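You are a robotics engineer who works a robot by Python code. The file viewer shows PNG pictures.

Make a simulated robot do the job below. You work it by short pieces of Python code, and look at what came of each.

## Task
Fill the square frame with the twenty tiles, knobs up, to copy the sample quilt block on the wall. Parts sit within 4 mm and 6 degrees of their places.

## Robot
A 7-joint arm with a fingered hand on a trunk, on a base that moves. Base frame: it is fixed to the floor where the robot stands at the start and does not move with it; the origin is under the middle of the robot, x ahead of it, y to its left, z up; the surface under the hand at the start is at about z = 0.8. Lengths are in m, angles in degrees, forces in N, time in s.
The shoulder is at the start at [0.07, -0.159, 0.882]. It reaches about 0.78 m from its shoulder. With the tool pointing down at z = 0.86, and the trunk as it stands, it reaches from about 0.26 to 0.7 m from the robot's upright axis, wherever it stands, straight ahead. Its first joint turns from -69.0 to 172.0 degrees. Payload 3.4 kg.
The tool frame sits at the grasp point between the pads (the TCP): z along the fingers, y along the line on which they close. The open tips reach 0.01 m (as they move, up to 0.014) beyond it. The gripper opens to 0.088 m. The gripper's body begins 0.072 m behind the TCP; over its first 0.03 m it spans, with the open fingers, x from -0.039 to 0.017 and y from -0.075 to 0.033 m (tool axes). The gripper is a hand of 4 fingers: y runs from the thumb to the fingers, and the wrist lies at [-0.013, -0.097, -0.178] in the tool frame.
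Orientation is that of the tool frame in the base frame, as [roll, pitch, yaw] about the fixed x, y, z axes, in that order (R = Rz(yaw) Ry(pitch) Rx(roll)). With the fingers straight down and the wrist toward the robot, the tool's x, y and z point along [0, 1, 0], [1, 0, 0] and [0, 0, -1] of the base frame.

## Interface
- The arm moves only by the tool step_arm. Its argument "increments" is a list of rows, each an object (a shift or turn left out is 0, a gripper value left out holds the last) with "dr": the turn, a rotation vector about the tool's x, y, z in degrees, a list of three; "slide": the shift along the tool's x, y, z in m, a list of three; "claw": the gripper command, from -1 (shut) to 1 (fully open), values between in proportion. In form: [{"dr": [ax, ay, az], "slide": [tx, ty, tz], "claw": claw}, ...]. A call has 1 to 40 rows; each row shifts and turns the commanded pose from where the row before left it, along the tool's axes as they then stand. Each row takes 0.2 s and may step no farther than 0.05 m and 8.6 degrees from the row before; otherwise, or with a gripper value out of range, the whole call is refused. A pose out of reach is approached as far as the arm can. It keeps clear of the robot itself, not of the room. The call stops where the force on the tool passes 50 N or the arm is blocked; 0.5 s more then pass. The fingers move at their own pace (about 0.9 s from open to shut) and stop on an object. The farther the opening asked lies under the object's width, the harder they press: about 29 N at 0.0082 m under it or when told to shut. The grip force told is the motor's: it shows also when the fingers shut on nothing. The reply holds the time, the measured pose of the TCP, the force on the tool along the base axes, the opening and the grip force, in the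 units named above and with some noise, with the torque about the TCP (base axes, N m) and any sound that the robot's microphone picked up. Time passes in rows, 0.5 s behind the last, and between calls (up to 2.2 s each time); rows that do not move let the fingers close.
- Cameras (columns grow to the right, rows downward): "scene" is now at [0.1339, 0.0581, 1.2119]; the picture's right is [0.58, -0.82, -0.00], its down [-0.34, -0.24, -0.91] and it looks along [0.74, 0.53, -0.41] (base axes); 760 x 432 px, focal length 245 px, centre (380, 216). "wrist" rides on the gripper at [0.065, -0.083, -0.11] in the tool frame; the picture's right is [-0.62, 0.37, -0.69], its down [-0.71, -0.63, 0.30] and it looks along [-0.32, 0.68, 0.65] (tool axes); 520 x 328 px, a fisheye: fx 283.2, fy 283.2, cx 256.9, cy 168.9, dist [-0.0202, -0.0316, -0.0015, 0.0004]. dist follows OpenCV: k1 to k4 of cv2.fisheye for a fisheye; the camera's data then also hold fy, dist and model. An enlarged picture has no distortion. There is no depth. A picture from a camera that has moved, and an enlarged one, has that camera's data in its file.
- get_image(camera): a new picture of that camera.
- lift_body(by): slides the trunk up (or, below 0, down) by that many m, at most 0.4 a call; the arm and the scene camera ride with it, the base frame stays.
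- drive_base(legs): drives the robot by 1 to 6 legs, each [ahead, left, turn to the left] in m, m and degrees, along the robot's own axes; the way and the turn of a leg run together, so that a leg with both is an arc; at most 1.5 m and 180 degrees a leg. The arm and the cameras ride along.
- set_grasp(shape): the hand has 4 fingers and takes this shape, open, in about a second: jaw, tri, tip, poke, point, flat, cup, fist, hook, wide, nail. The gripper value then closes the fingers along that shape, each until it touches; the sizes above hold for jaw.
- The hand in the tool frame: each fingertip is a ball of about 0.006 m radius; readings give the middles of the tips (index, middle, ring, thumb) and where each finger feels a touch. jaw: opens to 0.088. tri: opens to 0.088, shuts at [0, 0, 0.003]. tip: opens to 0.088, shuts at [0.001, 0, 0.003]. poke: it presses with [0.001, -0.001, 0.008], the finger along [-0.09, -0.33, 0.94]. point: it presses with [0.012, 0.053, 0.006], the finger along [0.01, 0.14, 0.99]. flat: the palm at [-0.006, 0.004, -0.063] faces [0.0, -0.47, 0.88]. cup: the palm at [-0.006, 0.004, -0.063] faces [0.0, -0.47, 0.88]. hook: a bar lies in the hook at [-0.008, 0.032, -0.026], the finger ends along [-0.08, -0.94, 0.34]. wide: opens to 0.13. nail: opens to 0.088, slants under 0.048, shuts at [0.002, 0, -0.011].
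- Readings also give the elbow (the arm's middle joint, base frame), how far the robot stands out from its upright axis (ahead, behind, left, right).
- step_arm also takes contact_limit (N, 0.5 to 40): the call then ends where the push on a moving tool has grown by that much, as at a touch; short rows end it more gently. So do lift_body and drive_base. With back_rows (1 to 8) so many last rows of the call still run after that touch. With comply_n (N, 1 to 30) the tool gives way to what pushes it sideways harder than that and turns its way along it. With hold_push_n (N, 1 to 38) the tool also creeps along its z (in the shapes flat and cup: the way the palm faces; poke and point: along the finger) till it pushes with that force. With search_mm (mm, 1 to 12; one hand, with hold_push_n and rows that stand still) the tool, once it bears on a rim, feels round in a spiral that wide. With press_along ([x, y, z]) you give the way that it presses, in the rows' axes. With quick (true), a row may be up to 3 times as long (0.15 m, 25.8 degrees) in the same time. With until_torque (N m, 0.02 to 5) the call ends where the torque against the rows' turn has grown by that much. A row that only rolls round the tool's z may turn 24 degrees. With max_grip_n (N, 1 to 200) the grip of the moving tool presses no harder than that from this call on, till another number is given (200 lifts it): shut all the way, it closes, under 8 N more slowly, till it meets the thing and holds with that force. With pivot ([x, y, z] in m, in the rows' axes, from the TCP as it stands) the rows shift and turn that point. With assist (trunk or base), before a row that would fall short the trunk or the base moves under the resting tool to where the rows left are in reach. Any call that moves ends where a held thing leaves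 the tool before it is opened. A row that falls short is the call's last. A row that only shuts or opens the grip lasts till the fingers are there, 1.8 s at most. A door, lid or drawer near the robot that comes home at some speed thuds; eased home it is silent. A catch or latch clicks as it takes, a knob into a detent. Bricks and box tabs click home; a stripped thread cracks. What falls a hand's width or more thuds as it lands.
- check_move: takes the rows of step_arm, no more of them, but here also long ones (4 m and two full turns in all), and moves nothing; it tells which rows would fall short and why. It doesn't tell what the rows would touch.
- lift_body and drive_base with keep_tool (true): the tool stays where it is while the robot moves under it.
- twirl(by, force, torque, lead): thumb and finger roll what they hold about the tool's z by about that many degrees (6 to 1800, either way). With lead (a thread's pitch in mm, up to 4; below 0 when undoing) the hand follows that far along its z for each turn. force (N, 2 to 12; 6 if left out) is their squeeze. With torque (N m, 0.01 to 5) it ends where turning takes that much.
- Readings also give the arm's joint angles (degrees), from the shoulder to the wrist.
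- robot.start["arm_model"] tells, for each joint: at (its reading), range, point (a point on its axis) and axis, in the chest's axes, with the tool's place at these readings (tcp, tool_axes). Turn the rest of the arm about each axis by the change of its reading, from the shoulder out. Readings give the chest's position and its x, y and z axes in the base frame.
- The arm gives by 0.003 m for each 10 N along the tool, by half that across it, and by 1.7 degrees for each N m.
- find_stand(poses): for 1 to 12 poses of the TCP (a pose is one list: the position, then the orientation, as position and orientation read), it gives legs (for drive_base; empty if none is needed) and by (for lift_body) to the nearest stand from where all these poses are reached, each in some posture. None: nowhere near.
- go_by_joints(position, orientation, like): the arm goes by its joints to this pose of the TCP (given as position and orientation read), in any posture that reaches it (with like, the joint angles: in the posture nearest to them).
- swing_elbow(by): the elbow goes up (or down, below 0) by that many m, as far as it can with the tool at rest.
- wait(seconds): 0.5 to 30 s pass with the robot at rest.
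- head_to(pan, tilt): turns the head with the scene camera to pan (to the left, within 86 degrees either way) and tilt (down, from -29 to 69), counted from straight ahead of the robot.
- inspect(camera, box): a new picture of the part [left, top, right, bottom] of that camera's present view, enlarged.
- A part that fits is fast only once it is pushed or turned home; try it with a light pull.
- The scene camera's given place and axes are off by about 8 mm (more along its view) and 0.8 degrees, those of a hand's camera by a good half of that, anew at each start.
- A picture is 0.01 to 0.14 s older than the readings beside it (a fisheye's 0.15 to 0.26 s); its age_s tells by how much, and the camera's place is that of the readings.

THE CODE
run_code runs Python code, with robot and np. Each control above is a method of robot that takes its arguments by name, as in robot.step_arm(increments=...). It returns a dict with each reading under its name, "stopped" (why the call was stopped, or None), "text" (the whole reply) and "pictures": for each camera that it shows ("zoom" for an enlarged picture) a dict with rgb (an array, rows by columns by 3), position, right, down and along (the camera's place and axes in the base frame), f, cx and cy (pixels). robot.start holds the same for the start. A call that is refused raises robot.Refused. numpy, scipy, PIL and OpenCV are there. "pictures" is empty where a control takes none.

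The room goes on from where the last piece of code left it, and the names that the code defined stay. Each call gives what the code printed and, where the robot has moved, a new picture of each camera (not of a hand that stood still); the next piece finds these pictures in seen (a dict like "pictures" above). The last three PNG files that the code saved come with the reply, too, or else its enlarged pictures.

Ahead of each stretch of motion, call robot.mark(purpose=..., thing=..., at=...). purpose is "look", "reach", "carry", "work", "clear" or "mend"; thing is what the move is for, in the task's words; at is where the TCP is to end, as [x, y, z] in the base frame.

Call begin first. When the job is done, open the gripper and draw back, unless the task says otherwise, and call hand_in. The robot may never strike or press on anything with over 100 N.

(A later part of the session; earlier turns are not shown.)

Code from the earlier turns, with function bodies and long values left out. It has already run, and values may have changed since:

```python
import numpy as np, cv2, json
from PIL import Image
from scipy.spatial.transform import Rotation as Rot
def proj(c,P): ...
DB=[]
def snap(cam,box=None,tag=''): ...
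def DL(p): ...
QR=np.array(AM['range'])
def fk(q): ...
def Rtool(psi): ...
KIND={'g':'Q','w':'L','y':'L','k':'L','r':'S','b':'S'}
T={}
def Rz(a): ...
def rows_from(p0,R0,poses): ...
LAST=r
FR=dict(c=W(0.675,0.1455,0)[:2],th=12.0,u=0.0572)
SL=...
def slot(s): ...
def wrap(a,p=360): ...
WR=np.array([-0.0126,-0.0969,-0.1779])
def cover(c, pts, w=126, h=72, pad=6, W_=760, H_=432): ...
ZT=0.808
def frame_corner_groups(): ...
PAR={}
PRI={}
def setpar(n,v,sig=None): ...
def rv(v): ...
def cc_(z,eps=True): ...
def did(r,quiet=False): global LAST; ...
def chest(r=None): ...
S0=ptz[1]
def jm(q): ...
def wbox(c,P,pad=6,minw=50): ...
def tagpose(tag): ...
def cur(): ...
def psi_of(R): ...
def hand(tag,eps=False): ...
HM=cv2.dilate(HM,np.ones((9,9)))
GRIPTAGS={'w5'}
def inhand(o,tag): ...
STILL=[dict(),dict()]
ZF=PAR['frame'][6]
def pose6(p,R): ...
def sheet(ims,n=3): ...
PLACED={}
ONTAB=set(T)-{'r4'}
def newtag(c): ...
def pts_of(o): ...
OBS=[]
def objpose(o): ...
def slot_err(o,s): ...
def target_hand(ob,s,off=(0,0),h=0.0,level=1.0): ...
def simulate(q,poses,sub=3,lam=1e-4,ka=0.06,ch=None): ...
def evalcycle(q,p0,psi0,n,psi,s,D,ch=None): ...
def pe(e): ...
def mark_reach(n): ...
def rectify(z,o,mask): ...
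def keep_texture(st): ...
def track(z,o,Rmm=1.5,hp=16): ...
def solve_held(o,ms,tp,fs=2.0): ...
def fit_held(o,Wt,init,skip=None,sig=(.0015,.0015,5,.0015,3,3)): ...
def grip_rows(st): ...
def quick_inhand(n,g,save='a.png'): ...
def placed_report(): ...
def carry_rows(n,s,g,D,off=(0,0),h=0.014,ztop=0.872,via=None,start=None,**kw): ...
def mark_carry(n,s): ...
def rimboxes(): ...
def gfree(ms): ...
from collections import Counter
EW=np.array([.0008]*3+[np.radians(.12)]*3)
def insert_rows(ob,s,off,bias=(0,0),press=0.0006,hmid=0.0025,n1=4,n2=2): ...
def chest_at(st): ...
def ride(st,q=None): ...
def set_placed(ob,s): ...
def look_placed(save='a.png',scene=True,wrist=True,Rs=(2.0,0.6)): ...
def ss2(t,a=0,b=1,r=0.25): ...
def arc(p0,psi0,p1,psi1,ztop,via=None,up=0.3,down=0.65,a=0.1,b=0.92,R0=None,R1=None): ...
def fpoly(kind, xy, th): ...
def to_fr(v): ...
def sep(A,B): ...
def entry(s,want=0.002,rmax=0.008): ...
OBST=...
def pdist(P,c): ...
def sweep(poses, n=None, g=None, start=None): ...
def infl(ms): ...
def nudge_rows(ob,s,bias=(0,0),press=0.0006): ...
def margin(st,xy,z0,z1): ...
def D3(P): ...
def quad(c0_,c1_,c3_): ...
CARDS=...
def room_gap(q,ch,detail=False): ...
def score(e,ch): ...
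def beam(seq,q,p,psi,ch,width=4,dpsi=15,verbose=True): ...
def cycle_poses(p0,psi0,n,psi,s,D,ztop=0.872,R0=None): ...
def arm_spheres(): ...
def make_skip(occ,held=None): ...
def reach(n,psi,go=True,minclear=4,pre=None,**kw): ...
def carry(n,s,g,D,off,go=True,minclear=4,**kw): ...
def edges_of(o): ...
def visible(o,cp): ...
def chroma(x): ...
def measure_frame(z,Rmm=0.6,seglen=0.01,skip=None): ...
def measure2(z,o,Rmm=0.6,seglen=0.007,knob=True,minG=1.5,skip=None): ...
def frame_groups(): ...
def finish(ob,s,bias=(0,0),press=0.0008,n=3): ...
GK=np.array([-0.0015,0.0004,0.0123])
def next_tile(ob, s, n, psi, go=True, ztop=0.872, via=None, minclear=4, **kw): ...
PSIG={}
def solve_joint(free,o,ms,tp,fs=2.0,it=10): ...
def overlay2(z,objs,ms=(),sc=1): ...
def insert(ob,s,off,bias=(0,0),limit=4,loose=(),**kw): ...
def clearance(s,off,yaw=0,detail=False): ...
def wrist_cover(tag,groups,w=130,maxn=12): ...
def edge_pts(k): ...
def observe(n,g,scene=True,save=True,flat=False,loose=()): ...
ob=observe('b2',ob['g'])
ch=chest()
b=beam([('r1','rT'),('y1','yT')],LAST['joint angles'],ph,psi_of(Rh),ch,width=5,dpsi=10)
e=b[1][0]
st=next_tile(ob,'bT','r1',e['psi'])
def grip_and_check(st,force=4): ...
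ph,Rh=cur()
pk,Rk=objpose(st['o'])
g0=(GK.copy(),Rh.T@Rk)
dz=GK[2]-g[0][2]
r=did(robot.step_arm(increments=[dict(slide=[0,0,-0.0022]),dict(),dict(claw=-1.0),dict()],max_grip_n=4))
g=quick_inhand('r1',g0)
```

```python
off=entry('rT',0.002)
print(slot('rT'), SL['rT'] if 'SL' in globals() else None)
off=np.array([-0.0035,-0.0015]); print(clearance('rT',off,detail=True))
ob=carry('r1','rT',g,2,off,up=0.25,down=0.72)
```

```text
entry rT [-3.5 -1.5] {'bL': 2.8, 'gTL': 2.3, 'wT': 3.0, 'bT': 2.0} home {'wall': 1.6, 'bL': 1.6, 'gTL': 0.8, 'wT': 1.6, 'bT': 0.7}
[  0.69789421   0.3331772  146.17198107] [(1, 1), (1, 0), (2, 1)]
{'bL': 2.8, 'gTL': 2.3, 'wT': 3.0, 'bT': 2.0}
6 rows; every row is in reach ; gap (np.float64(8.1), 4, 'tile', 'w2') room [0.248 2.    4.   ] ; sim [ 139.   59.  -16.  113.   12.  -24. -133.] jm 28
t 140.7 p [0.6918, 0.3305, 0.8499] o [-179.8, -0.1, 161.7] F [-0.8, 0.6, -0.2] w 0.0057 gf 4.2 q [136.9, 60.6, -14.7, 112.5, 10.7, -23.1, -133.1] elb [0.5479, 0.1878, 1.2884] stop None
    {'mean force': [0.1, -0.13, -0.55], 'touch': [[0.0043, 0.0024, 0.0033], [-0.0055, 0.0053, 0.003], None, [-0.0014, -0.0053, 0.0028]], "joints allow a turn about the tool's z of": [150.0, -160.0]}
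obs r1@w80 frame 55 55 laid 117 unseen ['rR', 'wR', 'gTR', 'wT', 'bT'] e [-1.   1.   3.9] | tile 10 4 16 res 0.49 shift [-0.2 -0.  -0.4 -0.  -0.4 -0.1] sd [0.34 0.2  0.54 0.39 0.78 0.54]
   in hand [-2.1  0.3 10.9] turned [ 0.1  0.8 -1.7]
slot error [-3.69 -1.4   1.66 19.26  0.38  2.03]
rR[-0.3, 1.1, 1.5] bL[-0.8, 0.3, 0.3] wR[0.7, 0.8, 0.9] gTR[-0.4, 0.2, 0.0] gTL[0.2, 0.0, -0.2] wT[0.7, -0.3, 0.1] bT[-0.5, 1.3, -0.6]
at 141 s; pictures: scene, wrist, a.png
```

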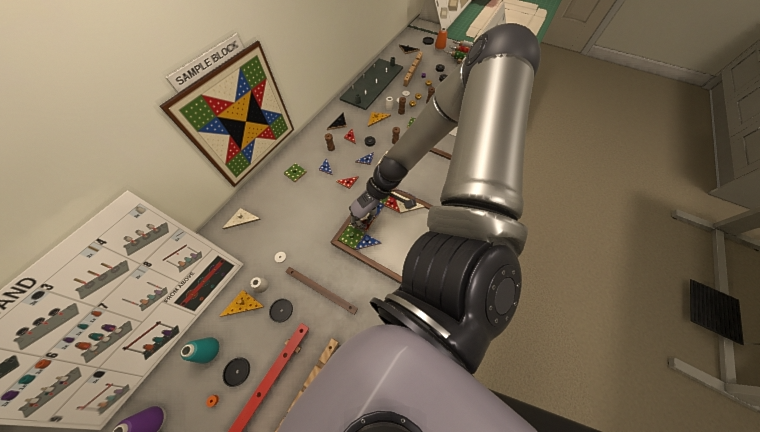

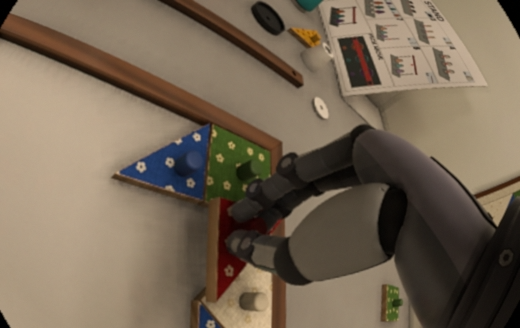

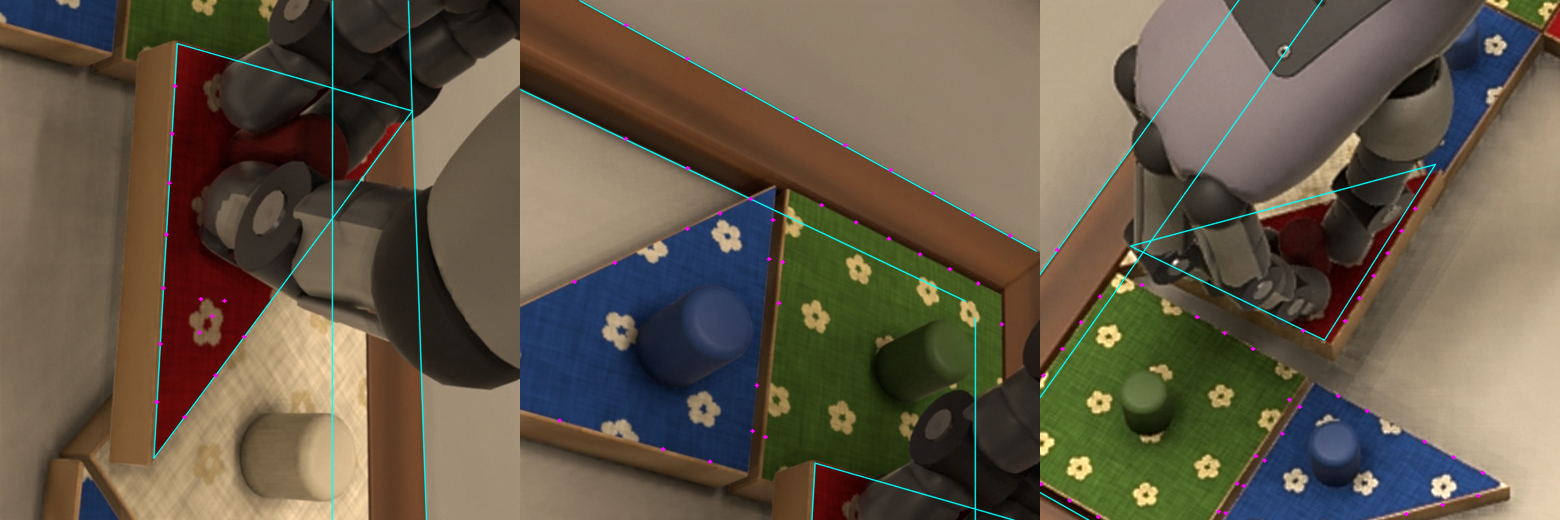

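```python
ob=insert(ob,'rT',off,bias=(0.0002,0.0),n2=3,limit=4)
```

```text
entry {'bL': 2.9, 'gTL': 2.4, 'wT': 2.9, 'bT': 1.9} home {'wall': 1.4, 'bL': 1.9, 'gTL': 0.9, 'wT': 1.5, 'bT': 0.9}
t 142.5 p [0.6918, 0.3298, 0.8332] o [-179.8, 1.9, 160.3] F [-0.1, -0.8, 3.4] w 0.0032 gf 4.5 q [133.9, 64.5, -12.0, 112.1, 9.6, -19.0, -134.7] elb [0.5407, 0.182, 1.274] stop stopped in row 6: the force on the tool changed by as much as was asked; the commanded pose now lies on the row's line, as far along as the tool got
    {'touch': [[0.0032, 0.0032, 0.0033], [-0.005, 0.0056, 0.0022], None, [-0.0002, -0.008, 0.0059]], "joints allow a turn about the tool's z of": [30.0, -250.0], 'stopped in row 6': "the force on the tool changed by as much as was asked; the commanded pose now lies on the row's line, as far along as the tool got"}
    {'mean force': [0.16, -0.72, 3.6], 'touch': [[0.003, 0.003, 0.0027], [-0.0044, 0.0054, 0.0037], None, [0.0004, -0.0088, 0.0078]]}
obs r1@w82 frame 58 61 laid 118 unseen ['rR', 'wR', 'gTR', 'wT', 'bT'] e [0.2 1.4 0.9] | tile 10 4 15 res 0.38 shift [-0.1 -0.3  0.3  0.3  0.6 -0.1] sd [0.24 0.18 0.51 0.31 0.72 0.51]
   in hand [-2.3  0.4 10.9] turned [-0.7 -0.2 -2.9]
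slot error (free fit) [-3.94 -2.2   3.04  0.01  0.17 -0.28]
rR[-0.3, 1.1, 1.5] bL[-0.8, 0.2, 0.3] wR[0.7, 0.8, 0.9] gTR[-0.4, 0.2, 0.0] gTL[0.2, 0.1, -0.2] wT[0.7, -0.3, 0.1] bT[-0.5, 1.3, -0.6]
at 143 s; pictures: scene, wrist, a.png
```

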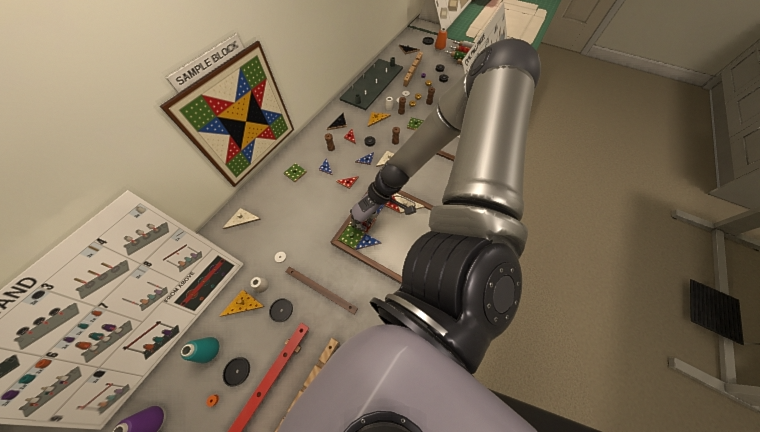

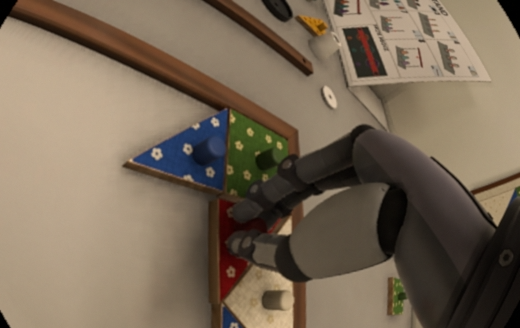

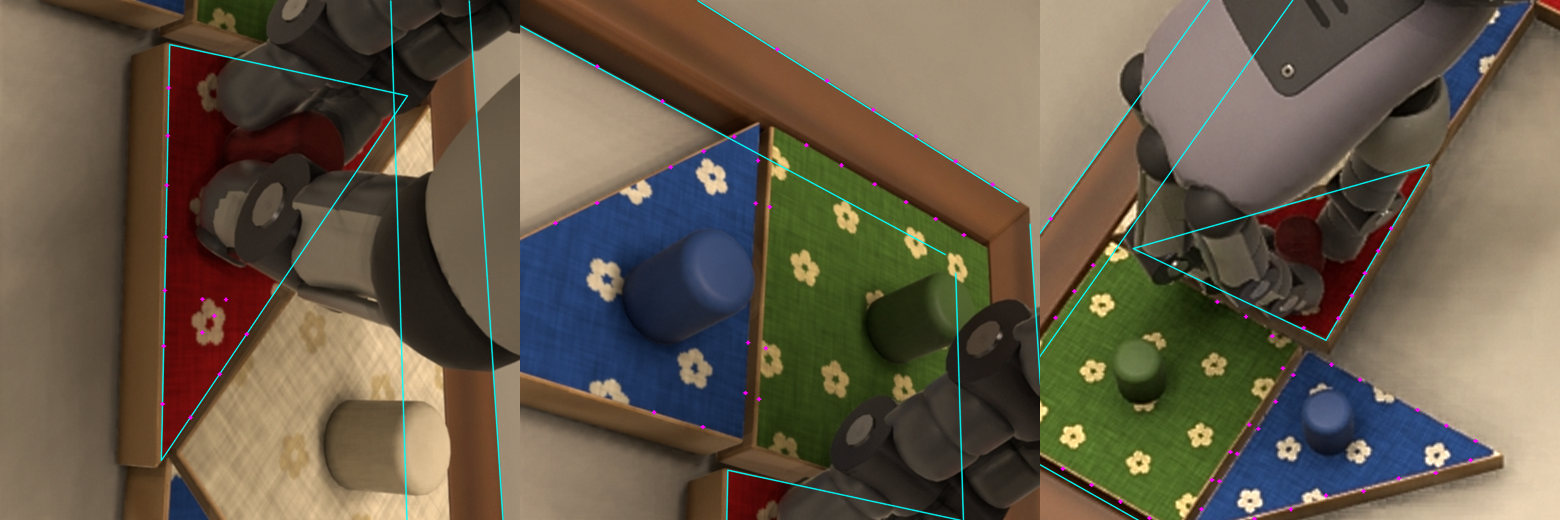

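```python
def slide_home(ob,s,bias=(0,0),lift=0.0014,net=0.0005,n=3,limit=4,yaw=0.0):
    H=hand(ob['tw'],True); p1,R1=target_hand(ob,s,bias,0.0); p1[2]=H[0][2]; R1=Rz(yaw)@R1; w=Rot.from_matrix(R1@H[1].T).as_rotvec()
    poses=[]
    for i in range(1,n+1):
        t=i/n; poses.append((np.r_[H[0][:2]+(p1[:2]-H[0][:2])*t,H[0][2]+lift*min(1,t*2)],rv(w*t)@H[1]))
    poses.append((np.r_[p1[:2],H[0][2]+net],R1))
    print('move',((p1-H[0])*1e3).round(1),np.degrees(w).round(1))
    r=did(robot.step_arm(increments=rows_from(*H,poses)+STILL,contact_limit=limit))
    if r['stopped']: did(robot.wait(seconds=0.5),True)
    near=[k for k,v in clearance(s,np.zeros(2),detail=True).items() if v<1.2]
    ob2=observe(ob['n'],ob['g'],loose=near); print('slot error (free fit)',slot_err(ob2['o'],s)); placed_report(); return ob2
ob=slide_home(ob,'rT',bias=(0.0002,0.0),limit=6)
```

```text
move [3.7 3.1 0. ] [-0.2  0.3 -3. ]
t 144.3 p [0.6947, 0.3329, 0.8325] o [-179.8, 1.9, 157.3] F [-0.4, -0.8, 2.4] w 0.0032 gf 4.3 q [134.2, 65.2, -11.6, 113.0, 10.7, -16.6, -133.5] elb [0.535, 0.1801, 1.2688] stop None
    {'mean force': [-0.44, -0.49, 2.0], 'touch': [[0.0028, 0.003, 0.0028], [-0.0048, 0.0058, 0.0034], None, [-0.001, -0.0078, 0.006]], "joints allow a turn about the tool's z of": [30.0, -250.0]}
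obs r1@w84 frame 33 59 laid 123 unseen ['rR', 'gTR', 'wT', 'bT'] e [-1.1  0.3  0.5] | tile 10 4 15 res 0.42 shift [ 0.1 -0.1  0.4  0.1  0.6 -0.1] sd [0.25 0.17 0.52 0.32 0.73 0.51]
   in hand [-2.3  0.3 11. ] turned [-0.  -0.  -1.7]
slot error (free fit) [-0.71 -0.19  1.74 -0.04  0.12 -0.13]
rR[-0.3, 1.1, 1.5] bL[-0.7, 0.2, 0.3] wR[0.6, 0.8, 0.8] gTR[-0.4, 0.2, 0.0] gTL[0.3, 0.3, 0.3] wT[0.7, -0.3, 0.1] bT[-0.5, 1.3, -0.6]
at 144 s; pictures: scene, wrist, a.png
```

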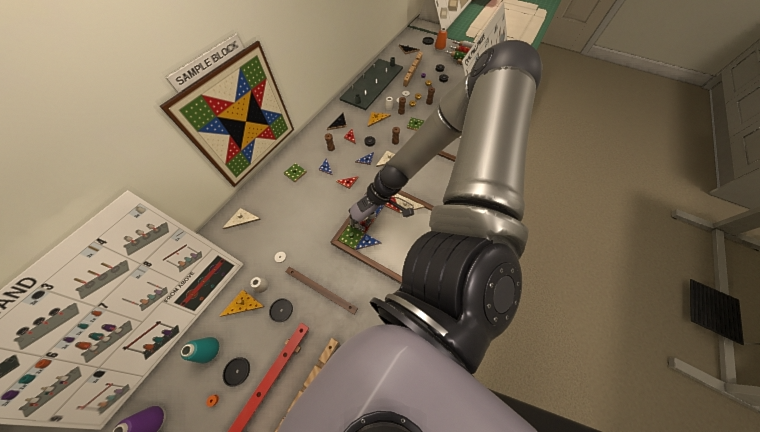

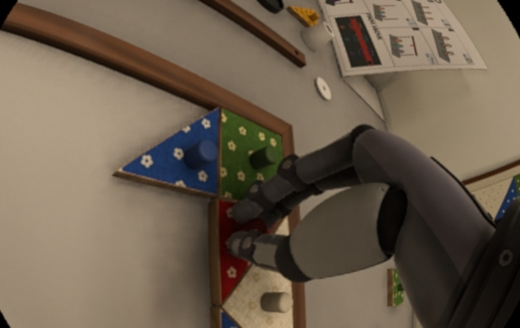

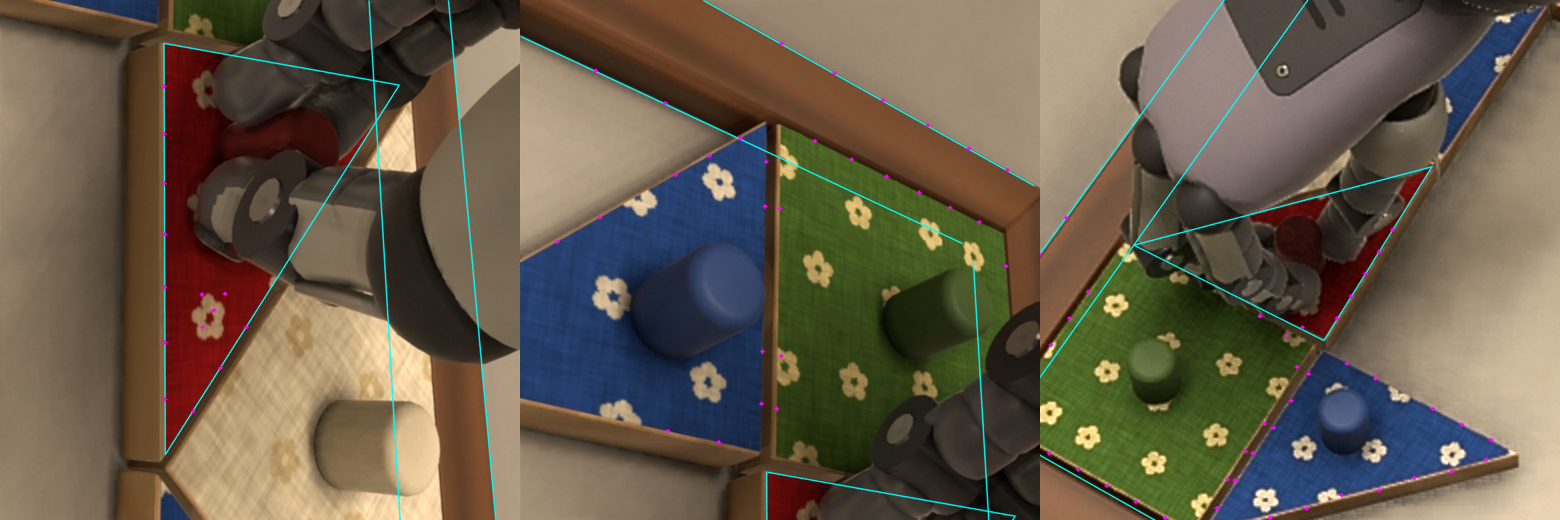

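```python
print(OBST); print(T['y1'],T['w1'],slot('yT'))
```

```text
[('spool1', array([1.01091776, 0.17398358]), 0.019, 0.868), ('spool2', array([ 0.85815135, -0.00672731]), 0.019, 0.868), ('spool3', array([ 0.93551895, -0.14465575]), 0.019, 0.87), ('cone1', array([0.7856102 , 0.64237498]), 0.02, 0.843), ('cone2', array([ 0.99901346, -0.14036064]), 0.02, 0.843), ('disc', array([0.9224494 , 0.06112371]), 0.022, 0.82), ('teal', array([0.76558484, 0.82316211]), 0.03, 0.878)]
[  0.7912373    0.69961187 -36.41727125] [  1.01175752   0.55646366 -30.91737747] [  0.6661622    0.2858266  191.17198107]
at 144 s; pictures: none, as the robot has not moved
```

```python
q=np.array(LAST['joint angles']); p,R=cur(); ch=chest(); ps=psi_of(R); print(ps)
for psi in range(20,130,10):
    e=evalcycle(q,p,ps,'y1',psi,'yT',wrap(slot('yT')[2]-T['y1'][2]),ch=ch); sc=score(e,ch); print('%.1f gap %d body %d step %d'%(sc,e['gap']*1e3,e['body']*1e3,e['step']),end=' '); pe(e)
```

```text
67.29336893741939
9.9 gap 30 body 141 step 18 y1 yT psi 20 D -132 jm 11 19 q4 [ 99. 130.] err 0 trav 692 [81, 13, 58, 99, 30, 57, -81] [78, 71, 62, 120, 59, 96, -7]
9.4 gap 30 body 128 step 16 y1 yT psi 30 D -132 jm 14 20 q4 [100. 133.] err 0 trav 667 [83, 14, 56, 100, 30, 49, -87] [80, 72, 58, 124, 52, 95, -13]
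9.4 gap 31 body 117 step 15 y1 yT psi 40 D -132 jm 17 22 q4 [ 99. 136.] err 0 trav 650 [86, 15, 54, 99, 30, 39, -94] [82, 74, 54, 127, 45, 93, -19]
9.0 gap 33 body 109 step 13 y1 yT psi 50 D -132 jm 21 25 q4 [ 98. 138.] err 0 trav 640 [89, 14, 50, 98, 32, 29, -101] [84, 76, 50, 129, 38, 90, -26]
8.9 gap 35 body 96 step 13 y1 yT psi 60 D -132 jm 25 28 q4 [ 95. 140.] err 0 trav 638 [93, 12, 45, 95, 34, 18, -107] [86, 79, 46, 132, 30, 87, -33]
9.3 gap 38 body 86 step 14 y1 yT psi 70 D -132 jm 30 31 q4 [ 92. 141.] err 0 trav 641 [97, 8, 38, 92, 34, 7, -109] [89, 82, 41, 134, 22, 83, -41]
9.5 gap 42 body 75 step 15 y1 yT psi 80 D -132 jm 27 27 q4 [ 88. 142.] err 0 trav 642 [99, 4, 34, 88, 32, -5, -110] [92, 87, 37, 135, 15, 77, -51]
9.8 gap 44 body 71 step 16 y1 yT psi 90 D -132 jm 24 24 q4 [ 84. 142.] err 0 trav 641 [99, 1, 30, 84, 27, -15, -110] [97, 93, 32, 135, 9, 70, -62]
10.3 gap 44 body 68 step 15 y1 yT psi 100 D -132 jm 22 22 q4 [ 78. 142.] err 0 trav 642 [99, -1, 29, 78, 22, -24, -112] [106, 102, 25, 135, 6, 62, -78]
10.7 gap 44 body 85 step 18 y1 yT psi 110 D -132 jm 20 20 q4 [ 73. 140.] err 0 trav 662 [97, -3, 28, 73, 17, -33, -114] [117, 119, 21, 134, 9, 54, -106]
16.1 gap 44 body 101 step 45 y1 yT psi 120 D -132 jm 9 17 q4 [ 66. 138.] err 3 trav 837 [95, -5, 28, 66, 12, -42, -116] [153, 72, -36, 133, -11, 44, -54]
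at 144 s; pictures: none, as the robot has not moved
```

```python
st=next_tile(ob,'rT','y1',55,ztop=0.88)
```

```text
14 rows; every row is in reach ; gap (np.float64(3.8), 12, 'tips', 'cone1') room [0.046 0.    4.   ] ; sim [  96.   13.   47.  100.   36.   24. -104.] jm 25
NOT MOVED
at 144 s; pictures: scene, wrist
```

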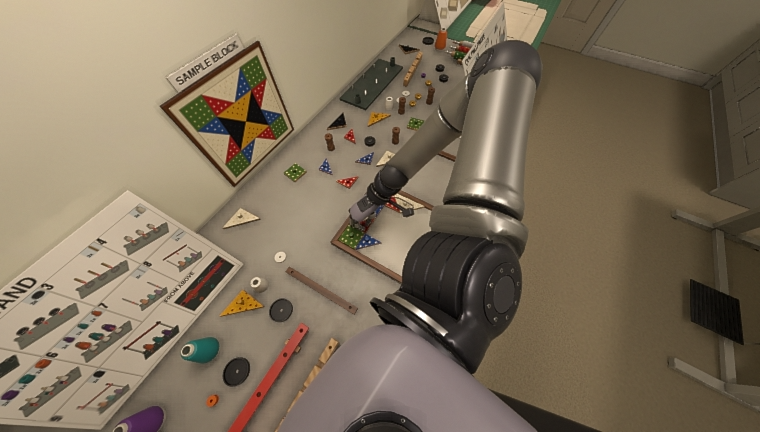

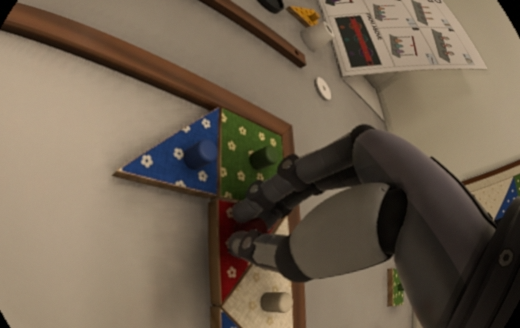

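```python
ts=newtag('s'); cs=snap('scene',None,ts); z=snap('scene',[210,262,294,330],ts)
c=cc_(z); im=Image.fromarray(z['rgb']).resize((z['rgb'].shape[1]*2,z['rgb'].shape[0]*2),Image.LANCZOS)
from PIL import ImageDraw
d=ImageDraw.Draw(im)
a=np.linspace(0,2*np.pi,40)
for zz,rad,col in ((0.8005,0.02,'red'),(0.843,0.02,'cyan'),(0.843,0.012,'yellow')):
    P=np.c_[0.7856+rad*np.cos(a),0.6424+rad*np.sin(a),np.full(40,zz)]; u=proj(c,P)*2; d.line([tuple(x) for x in u],fill=col)
im.save('a.png'); print(z['rgb'].shape)
```

```text
(432, 760, 3)
at 144 s; pictures: a.png
```

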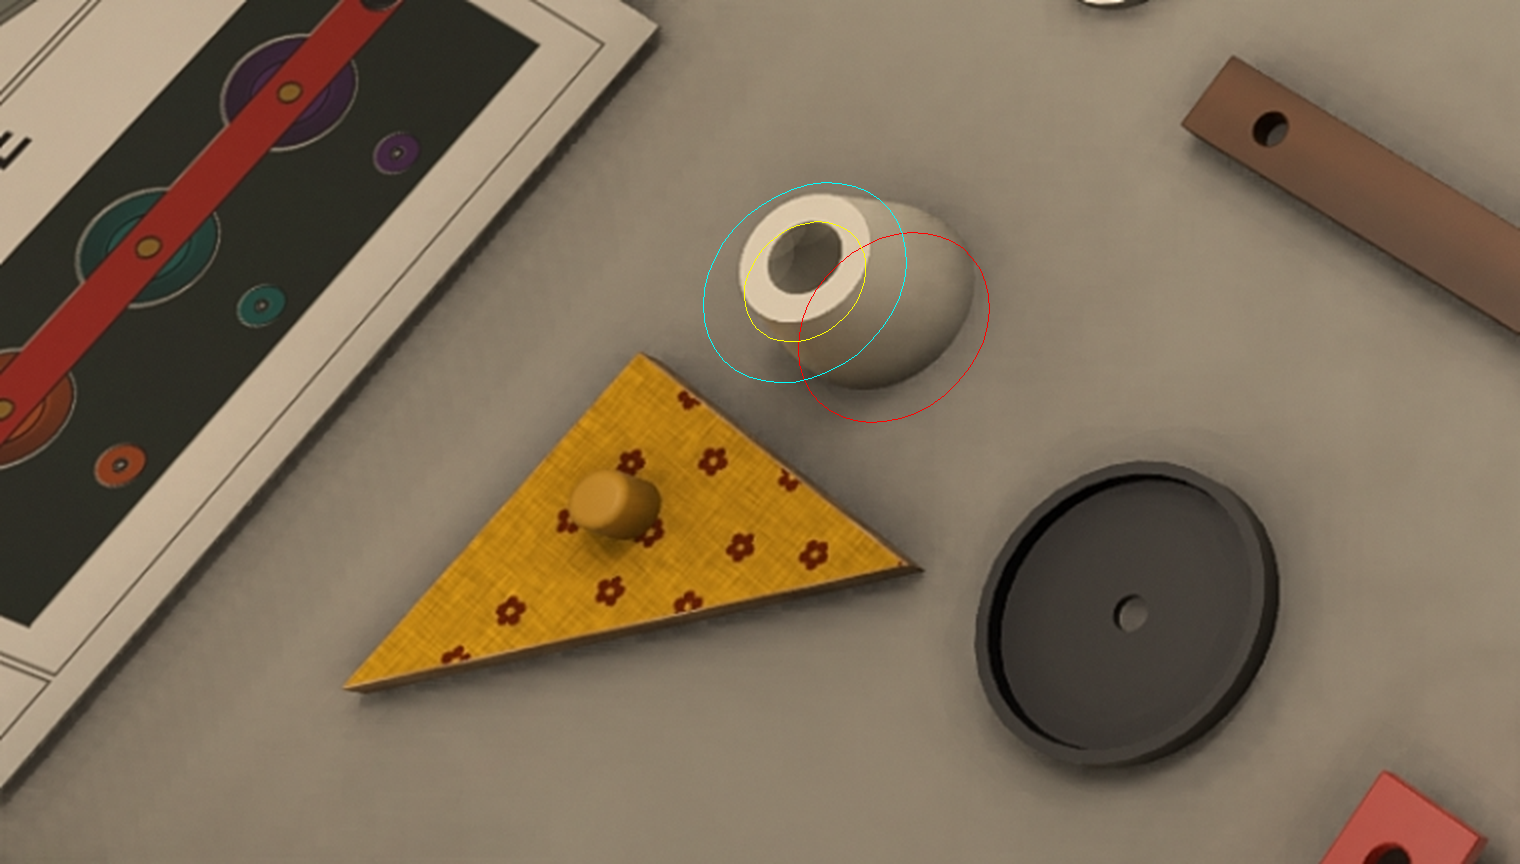

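```python
OBST[3]=('cone1',np.array([0.7875,0.6395]),0.016,0.843)
st=next_tile(ob,'rT','y1',42,ztop=0.88,down=0.72,b=0.85)
if st:
    ph,Rh=hand(st['tw']); pk,Rk=objpose(st['o']); R1=Rtool(psi_of(Rh)); p1=pk-R1@GK
    print('grip gap',sweep([(p1,R1)],'y1',None,start=(ph,Rh)),'knob z',pk[2],'hand',ph,cur()[0])
```

```text
15 rows; every row is in reach ; gap (np.float64(11.0), 0, 'tips', 'g1') room [0.043 0.    4.   ] ; sim [ 91.  15.  52. 102.  34.  38. -95.] jm 25
    {"joints allow a turn about the tool's z of": [30.0, -250.0]}
t 150.2 p [0.7938, 0.7004, 0.8437] o [-179.9, 0.0, 131.8] F [-0.1, 0.1, 0.1] w 0.0262 gf 0.1 q [90.0, 15.1, 52.7, 101.4, 33.6, 38.0, -95.7] elb [0.7076, 0.3916, 1.1996] stop None
    {'mean force': [0.26, 0.26, -0.13], "joints allow a turn about the tool's z of": [150.0, -140.0]}
see y1 32 res 0.05 shift [-1.2  0.3  0.   0.3] sd [0.12 0.05 0.08 0.19] in hand [ 1.1 -2.4 35.4]
grip gap (np.float64(9.5), 0, 'fingers', 'cone1') knob z 0.8092580489534897 hand [0.79269761 0.70079066 0.84467376] [0.7938 0.7004 0.8437]
at 150 s; pictures: scene, wrist, a.png
```

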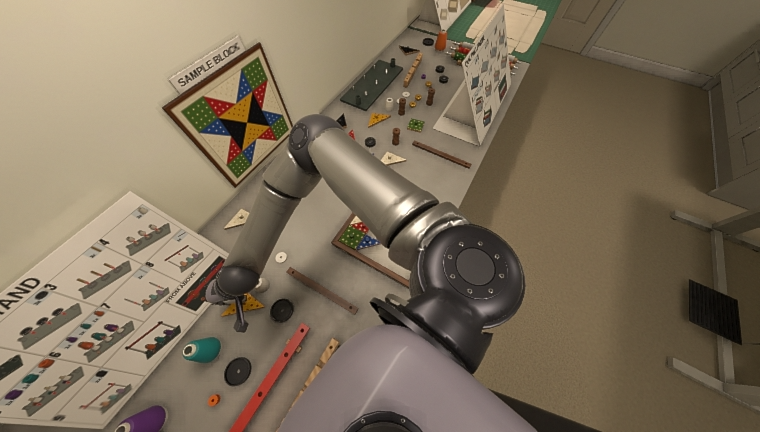

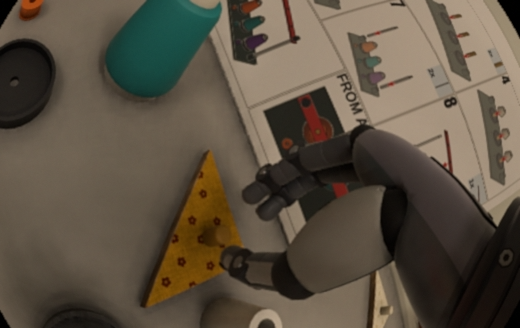

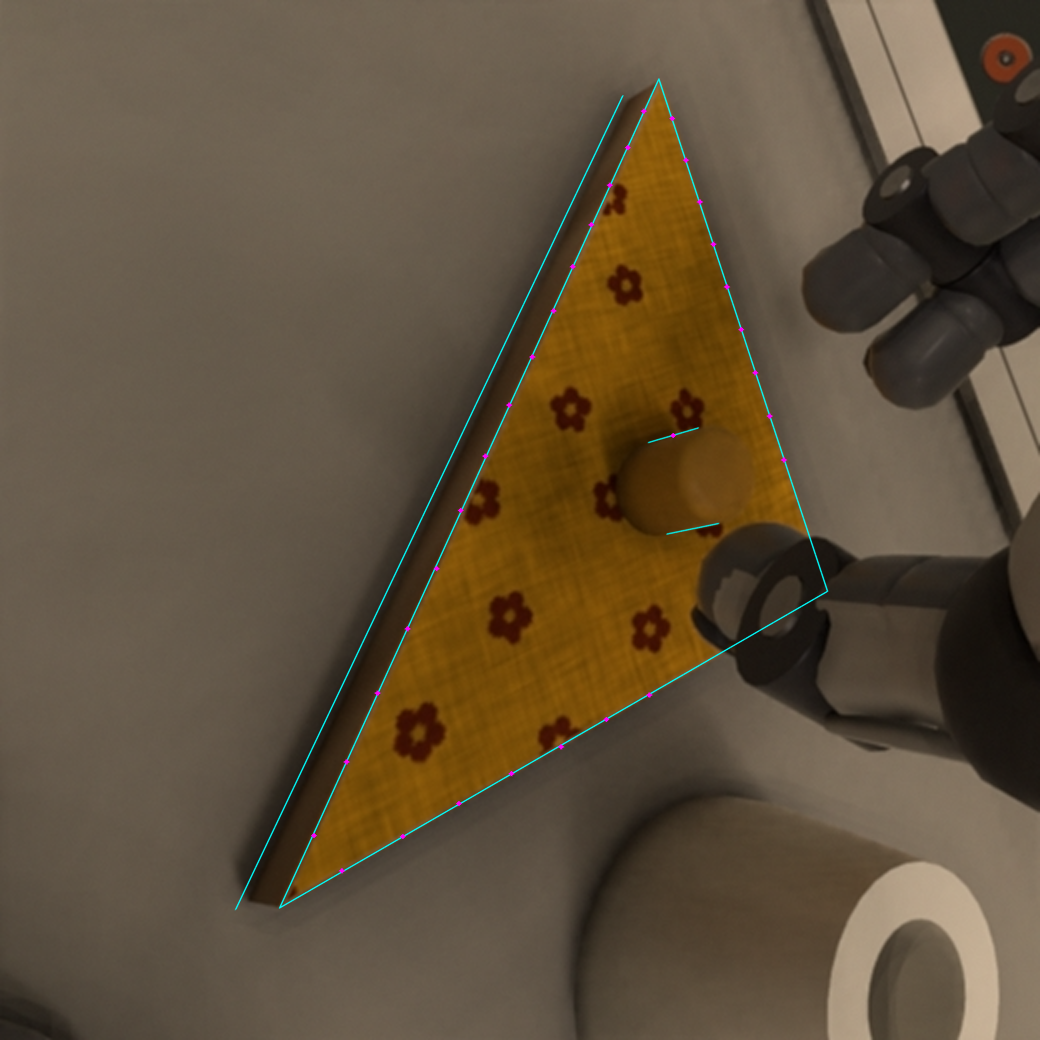

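```python
g=grip_and_check(st)
off=entry('yT',0.002)
for a_ in (0.1,0.15,0.2):
    carry('y1','yT',g,-132,off,go=False,ztop=0.884,up=0.2,down=0.75,a=a_)
```

```text
t 152.7 p [0.7888, 0.7001, 0.8218] o [179.7, -0.2, 131.8] F [-0.1, 0.6, -0.4] w 0.0059 gf 2.9 q [86.0, 14.6, 52.3, 99.2, 28.6, 37.8, -93.5] elb [0.7053, 0.3959, 1.1804] stop None
    {'mean force': [0.12, -0.18, 0.26], 'touch': [[0.0029, 0.0022, 0.003], [-0.0054, 0.0028, 0.0039], None, [-0.0004, -0.0082, 0.0016]], "joints allow a turn about the tool's z of": [140.0, -130.0]}
in hand [-1.2 -3.9 11.8] turn vs expected [ 0.3 -0.1  0.4] pts 24 109 res 0.29 sd [0.04 0.01 0.03 0.04 0.05 0.08]
entry yT [-1.5  1. ] {'rR': 1.2, 'bL': 1.0, 'gTR': 2.5, 'gTL': 3.0, 'wT': 3.4, 'bT': 1.8, 'rT': 1.3} home {'rR': 0.6, 'bL': 2.0, 'gTR': 1.5, 'gTL': 1.9, 'wT': 1.9, 'bT': 0.3, 'rT': -0.2}
28 rows; every row is in reach ; gap (np.float64(8.8), 24, 'tile', 'b2') room [0.037 0.    4.   ] ; sim [ 87.  75.  49. 129.  44.  92. -21.] jm 18
NOT MOVED
30 rows; every row is in reach ; gap (np.float64(9.3), 25, 'tile', 'b2') room [0.036 0.    4.   ] ; sim [ 87.  75.  49. 129.  44.  92. -21.] jm 18
NOT MOVED
32 rows; every row is in reach ; gap (np.float64(9.1), 27, 'tile', 'b2') room [0.036 0.    4.   ] ; sim [ 87.  75.  49. 129.  44.  92. -21.] jm 18
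NOT MOVED
at 153 s; pictures: scene, wrist, 564_zoom.png
```

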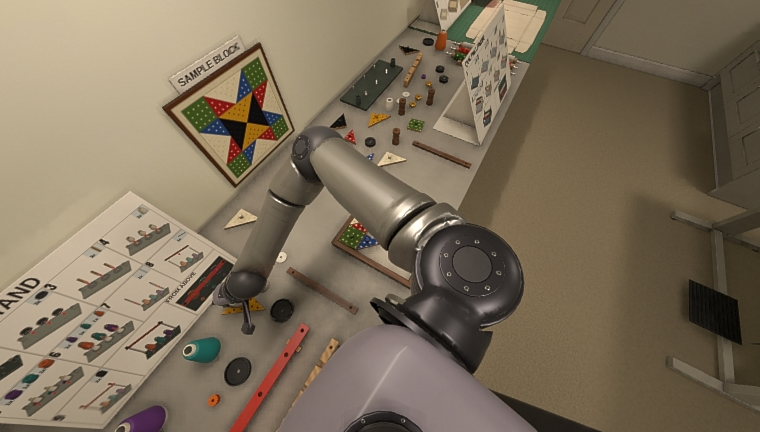

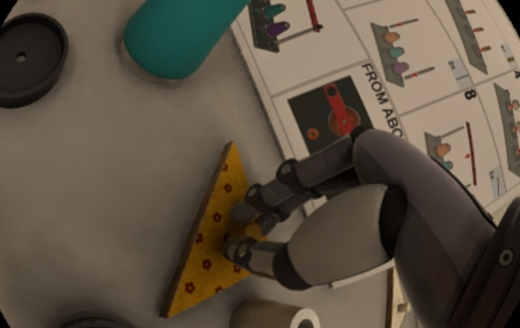

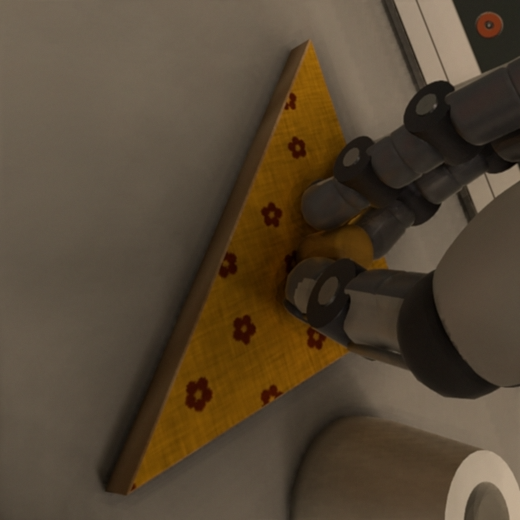

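```python
STILL=[{},{},{}]
g_=(np.array([-0.0015,-0.0015,g[0][2]]),g[1])
ob=carry('y1','yT',g_,-132,off,ztop=0.884,up=0.2,down=0.77,a=0.14,b=0.9)
```

```text
30 rows; every row is in reach ; gap (np.float64(10.3), 0, 'fingers', 'cone1') room [0.036 0.    4.   ] ; sim [ 87.  75.  49. 129.  45.  92. -20.] jm 18
t 159.7 p [0.6641, 0.2838, 0.8493] o [179.9, 0.1, -0.3] F [0.5, 1.0, -0.1] w 0.0031 gf 3.0 q [86.0, 75.3, 50.8, 129.2, 44.2, 93.2, -20.7] elb [0.5291, 0.1745, 1.1922] stop None
    {'mean force': [0.08, -0.12, -0.04], 'touch': [[0.0033, 0.0009, 0.0037], [-0.0057, 0.0033, 0.0028], None, [-0.0008, -0.0071, 0.0033]], "joints allow a turn about the tool's z of": [230.0, -110.0]}
obs y1@w89 frame 64 35 laid 336 unseen [] e [ 1.4  0.4 -0.8] | tile 64 104 0 res 0.43 shift [ 0.1 -0.2 -0.  -0.   0.2 -0.1] sd [0.08 0.09 0.05 0.07 0.06 0.08]
   in hand [-1.4 -2.9 12.3] turned [ 0.2 -0.1  3.7]
slot error [-2.76  2.84 -3.58 13.94  0.49  0.16]
rR[0.5, -0.2, 0.8] bL[-0.7, 0.2, 0.2] wR[0.9, 1.0, 0.9] gTR[-0.4, 0.6, 0.2] gTL[0.2, 0.3, 0.2] wT[1.0, -0.1, 0.0] bT[-0.6, 0.3, -0.9] rT[-0.3, -1.1, 1.5]
at 160 s; pictures: scene, wrist, a.png
```

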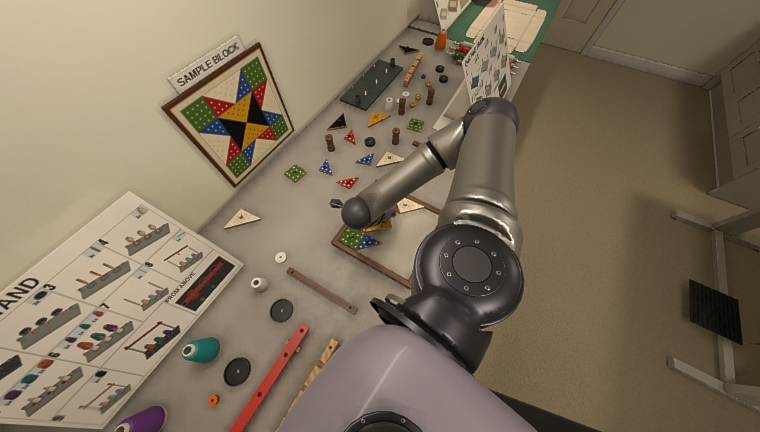

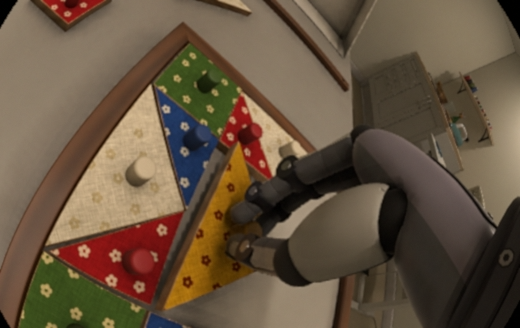

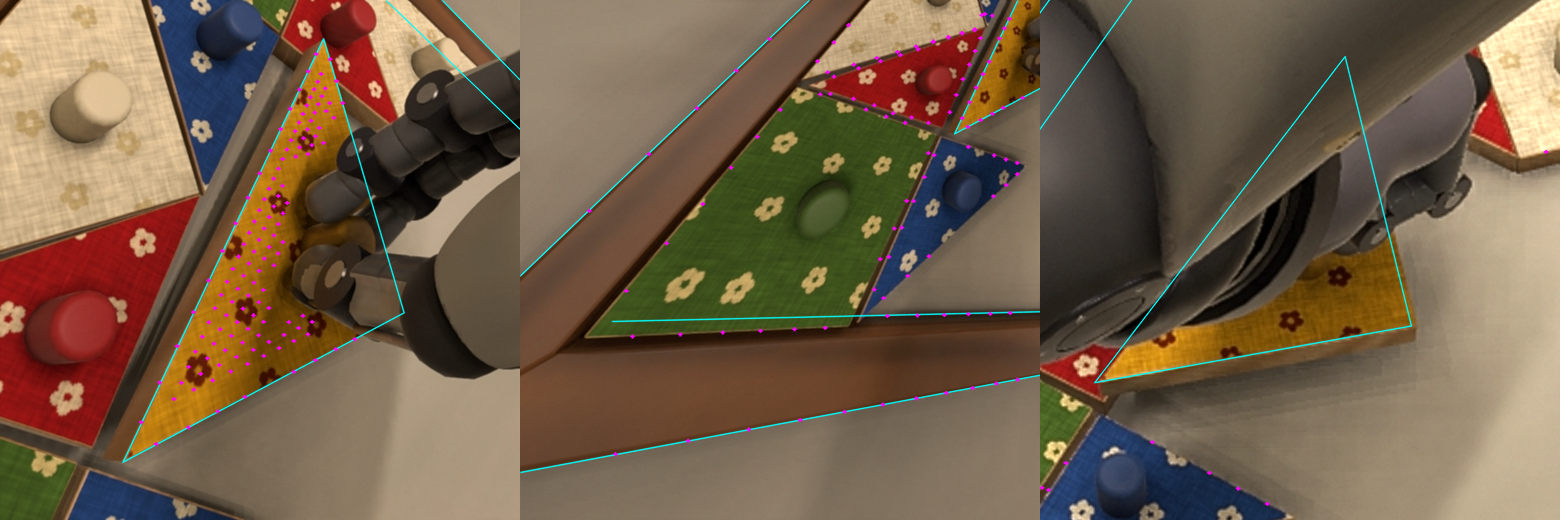

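```python
off=entry('yT',0.002); 
for l_ in (-0.0005,0,0.0005,0.001): print(l_,clearance('yT',np.array([-0.0025,l_]),detail=True))
off=np.array([-0.0022,0.0001])
ob=insert(ob,'yT',off,bias=(-0.0002,-0.0001),n1=5,n2=3,limit=4)
```

```text
entry yT [-2.  0.] {'rR': 1.7, 'bL': 2.0, 'gTR': 2.5, 'gTL': 3.3, 'bT': 2.1, 'rT': 2.3} home {'rR': 1.7, 'bL': 2.0, 'gTR': 1.2, 'gTL': 1.9, 'wT': 2.2, 'bT': 0.1, 'rT': 0.3}
-0.0005 {'rR': 1.2, 'bL': 2.5, 'gTR': 3.0, 'gTL': 3.8, 'bT': 2.6, 'rT': 2.8}
0 {'rR': 1.7, 'bL': 2.0, 'gTR': 3.0, 'gTL': 3.8, 'bT': 2.6, 'rT': 2.8}
0.0005 {'rR': 2.2, 'bL': 1.5, 'gTR': 3.0, 'gTL': 3.8, 'bT': 2.6, 'rT': 2.8}
0.001 {'rR': 2.7, 'bL': 1.0, 'gTR': 3.0, 'gTL': 3.8, 'bT': 2.6, 'rT': 2.8}
entry {'rR': 1.7, 'bL': 2.0, 'gTR': 2.9, 'gTL': 3.7, 'bT': 2.5, 'rT': 2.7} home {'rR': 1.6, 'bL': 2.1, 'gTR': 1.1, 'gTL': 2.0, 'wT': 2.4, 'bT': 0.3, 'rT': 0.5}
t 162.0 p [0.669, 0.283, 0.8359] o [179.8, -0.4, 2.9] F [-0.1, -0.5, 0.7] w 0.0031 gf 3.4 q [84.7, 73.9, 49.2, 127.4, 40.8, 90.5, -21.5] elb [0.5351, 0.1745, 1.1887] stop None
    {'mean force': [-0.02, -0.2, 0.78], 'touch': [[0.0034, 0.001, 0.0033], [-0.0062, 0.003, 0.0039], None, [-0.0004, -0.0069, 0.0029]], "joints allow a turn about the tool's z of": [230.0, -110.0]}
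obs y1@w91 frame 63 35 laid 310 unseen [] e [-0.3  0.5  1.1] | tile 77 104 0 res 0.51 shift [ 0.2  0.   0.   0.2 -0.   0. ] sd [0.08 0.08 0.05 0.07 0.06 0.08]
   in hand [-1.4 -2.9 12.1] turned [-0.3 -0.1 -0.2]
slot error (free fit) [ 1.14 -0.11 -0.22  1.09 -0.09 -0.15]
rR[0.9, -0.3, 0.5] bL[-0.7, 0.3, 0.2] wR[0.9, 0.7, 0.6] gTR[-0.1, 0.6, 0.2] gTL[0.2, 0.3, 0.2] wT[1.0, -0.0, 0.0] bT[-0.2, -0.0, -0.9] rT[0.3, -1.1, 1.0]
at 162 s; pictures: scene, wrist, a.png
```

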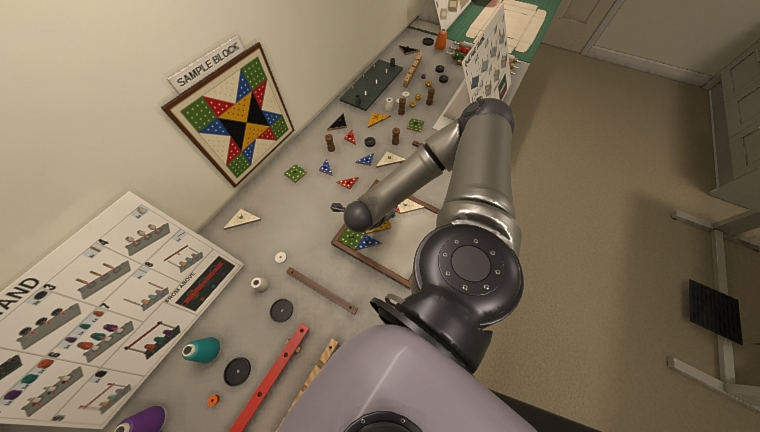

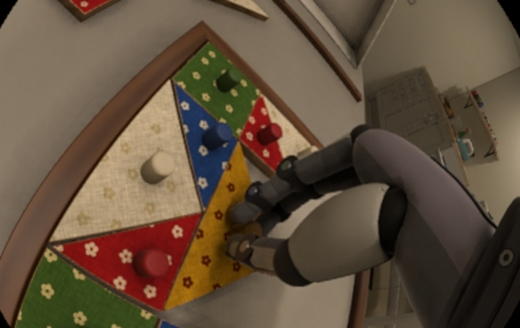

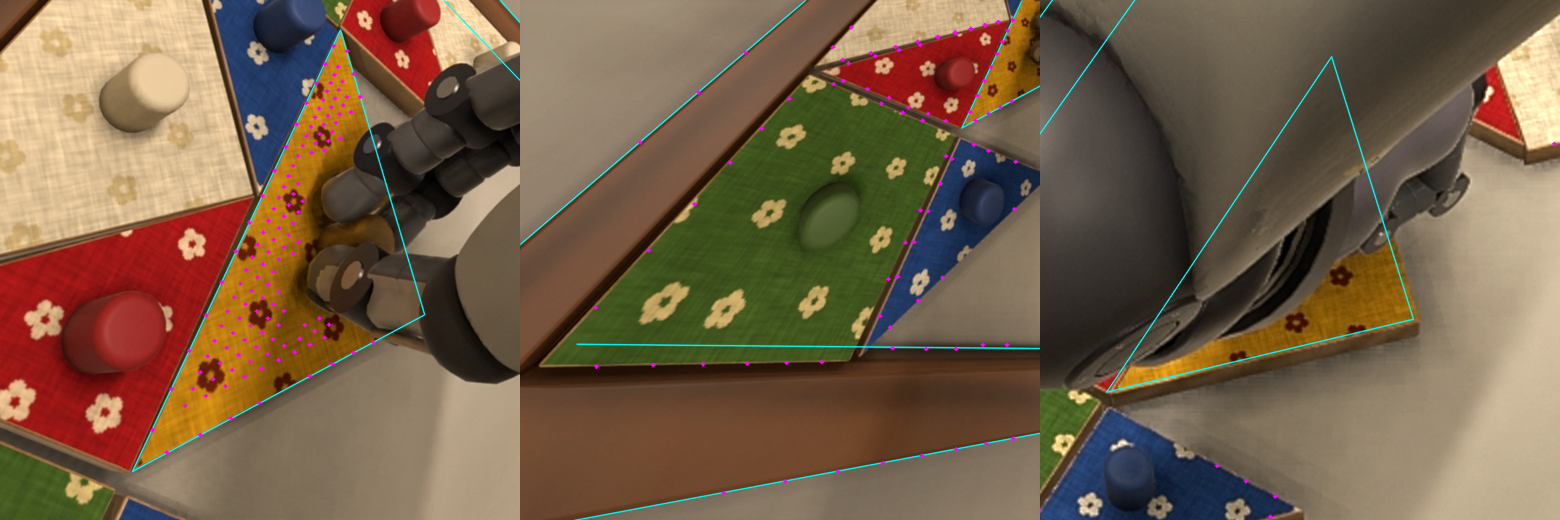

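```python
print(S0,WR,QR,chest())
for n in sorted(ONTAB): print(n,np.round(DL(np.r_[T[n][:2],0]),3),round(T[n][2],1))
for s in SL:
    if s not in PLACED.values(): print(s,np.round(DL(np.r_[slot(s)[:2],0]),3),round(slot(s)[2],1))
```

```text
[ 0.06948266 -0.15829997  0.00046173] [-0.0126 -0.0969 -0.1779] [[ -66.  170.]
 [ -23.  147.]
 [-147.  147.]
 [   2.  144.]
 [-164.  164.]
 [-115.  115.]
 [-172.  172.]] (array([0.3522, 0.5882, 1.2151]), array([[ 9.99281560e-01, -3.78991830e-02,  1.28387208e-04],
       [ 3.78993329e-02,  9.99280440e-01, -1.49755070e-03],
       [-7.15388779e-05,  1.50134059e-03,  9.99998870e-01]]))
b3 [0.991 0.044] 62.7
b4 [ 0.881 -0.057] 164.0
g3 [1.07  0.113] -87.5
g4 [ 0.807 -0.304] -68.3
k1 [ 1.07  -0.166] -170.2
k2 [ 1.064 -0.753] 108.1
r2 [0.886 0.06 ] 145.3
r3 [ 0.996 -0.123] 53.4
w1 [1.105 0.334] -30.9
w3 [ 0.816 -0.103] -33.1
y2 [ 0.962 -0.262] -13.8
gBR [0.591 0.057] 11.2
gBL [0.593 0.228] 11.2
wB [0.587 0.143] 11.2
wL [0.679 0.232] -78.8
rB [0.603 0.102] -33.8
rL [0.638 0.216] -123.8
bR [0.636 0.068] 146.2
bB [0.605 0.183] 56.2
yT [0.711 0.141] 191.2
yB [0.644 0.142] 11.2
kL [0.678 0.175] -78.8
kR [0.677 0.108] 101.2
at 162 s; pictures: none, as the robot has not moved
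```

```python
q=np.array(LAST['joint angles']); p,R=cur(); ch=chest(); ps=psi_of(R); print(ps)
PICK={}
for psi in range(-30,70,10):
    f1=arc(p,ps,np.r_[T['w1'][:2],ZT+0.035],psi,0.875,R0=R); P=[f1(x) for x in np.linspace(0,1,16)[1:]]+[(np.r_[T['w1'][:2],ZT+0.012],Rtool(psi)),(np.r_[T['w1'][:2],0.875],Rtool(psi))]
    Q=simulate(q,P,ch=ch); rg=min(room_gap(x,ch,True) for x in Q); err=max(np.linalg.norm(ch[0]+ch[1]@fk(qq)[0]-pp[0]) for qq,pp in zip(Q,P))
    PICK[psi]=Q[-1]; print(psi,'room',np.round(rg,3),'jm',round(jm(Q).min()),'err',round(err*1e3,1),Q[-2].round(0))
print(CARDS)
```

```text
-87.10139625773031
-30 room [-0.028  0.     0.   ] jm 20 err 0.0 [ 74.   2.  66.  35.  59.  55. -91.]
-20 room [-0.032  0.     0.   ] jm 21 err 0.0 [ 76.   6.  65.  42.  58.  49. -96.]
-10 room [-0.027  0.     0.   ] jm 21 err 0.0 [  77.   10.   63.   47.   58.   42. -103.]
0 room [-0.009  0.     0.   ] jm 21 err 0.0 [  78.   12.   62.   49.   62.   35. -113.]
10 room [0.01 0.   0.  ] jm 21 err 0.0 [  79.   14.   60.   49.   70.   28. -128.]
20 room [0.01 2.   4.  ] jm 21 err 0.0 [  78.   14.   60.   46.   86.   23. -151.]
30 room [0.01 2.   4.  ] jm 1 err 5.8 [  75.   18.   69.   47.   90.   24. -171.]
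40 room [0.01 2.   4.  ] jm 0 err 81.8 [  82.   27.   59.   65.   92.   24. -172.]
50 room [0.065 2.    4.   ] jm 2 err 870.6 [ 158.   -8.   10.   52.  152.  -37. -167.]
60 room [0.012 2.    4.   ] jm 9 err 751.1 [ 77.  -5. -24.  18.  70. -48. -87.]
[(array([0.8730338 , 0.63028722, 0.8       ]), array([-0.1965246,  0.9804989,  0.       ]), array([0.42595529, 0.08537561, 0.900707  ]), np.float64(0.43002906878489033), np.float64(0.3108669089744178)), (array([ 0.60969666, -0.18937524,  0.8       ]), array([ 0.1969826 , -0.98040699,  0.        ]), array([0.44851898, 0.09011608, 0.88921865]), np.float64(0.44802790091689604), np.float64(0.3126340176298321)), (array([ 1.39392672, -0.93052044,  0.8       ]), array([-0.20383431,  0.9790054 ,  0.        ]), array([0., 0., 1.]), np.float64(2.4000208332429116), np.float64(0.8))]
at 162 s; pictures: none, as the robot has not moved
```

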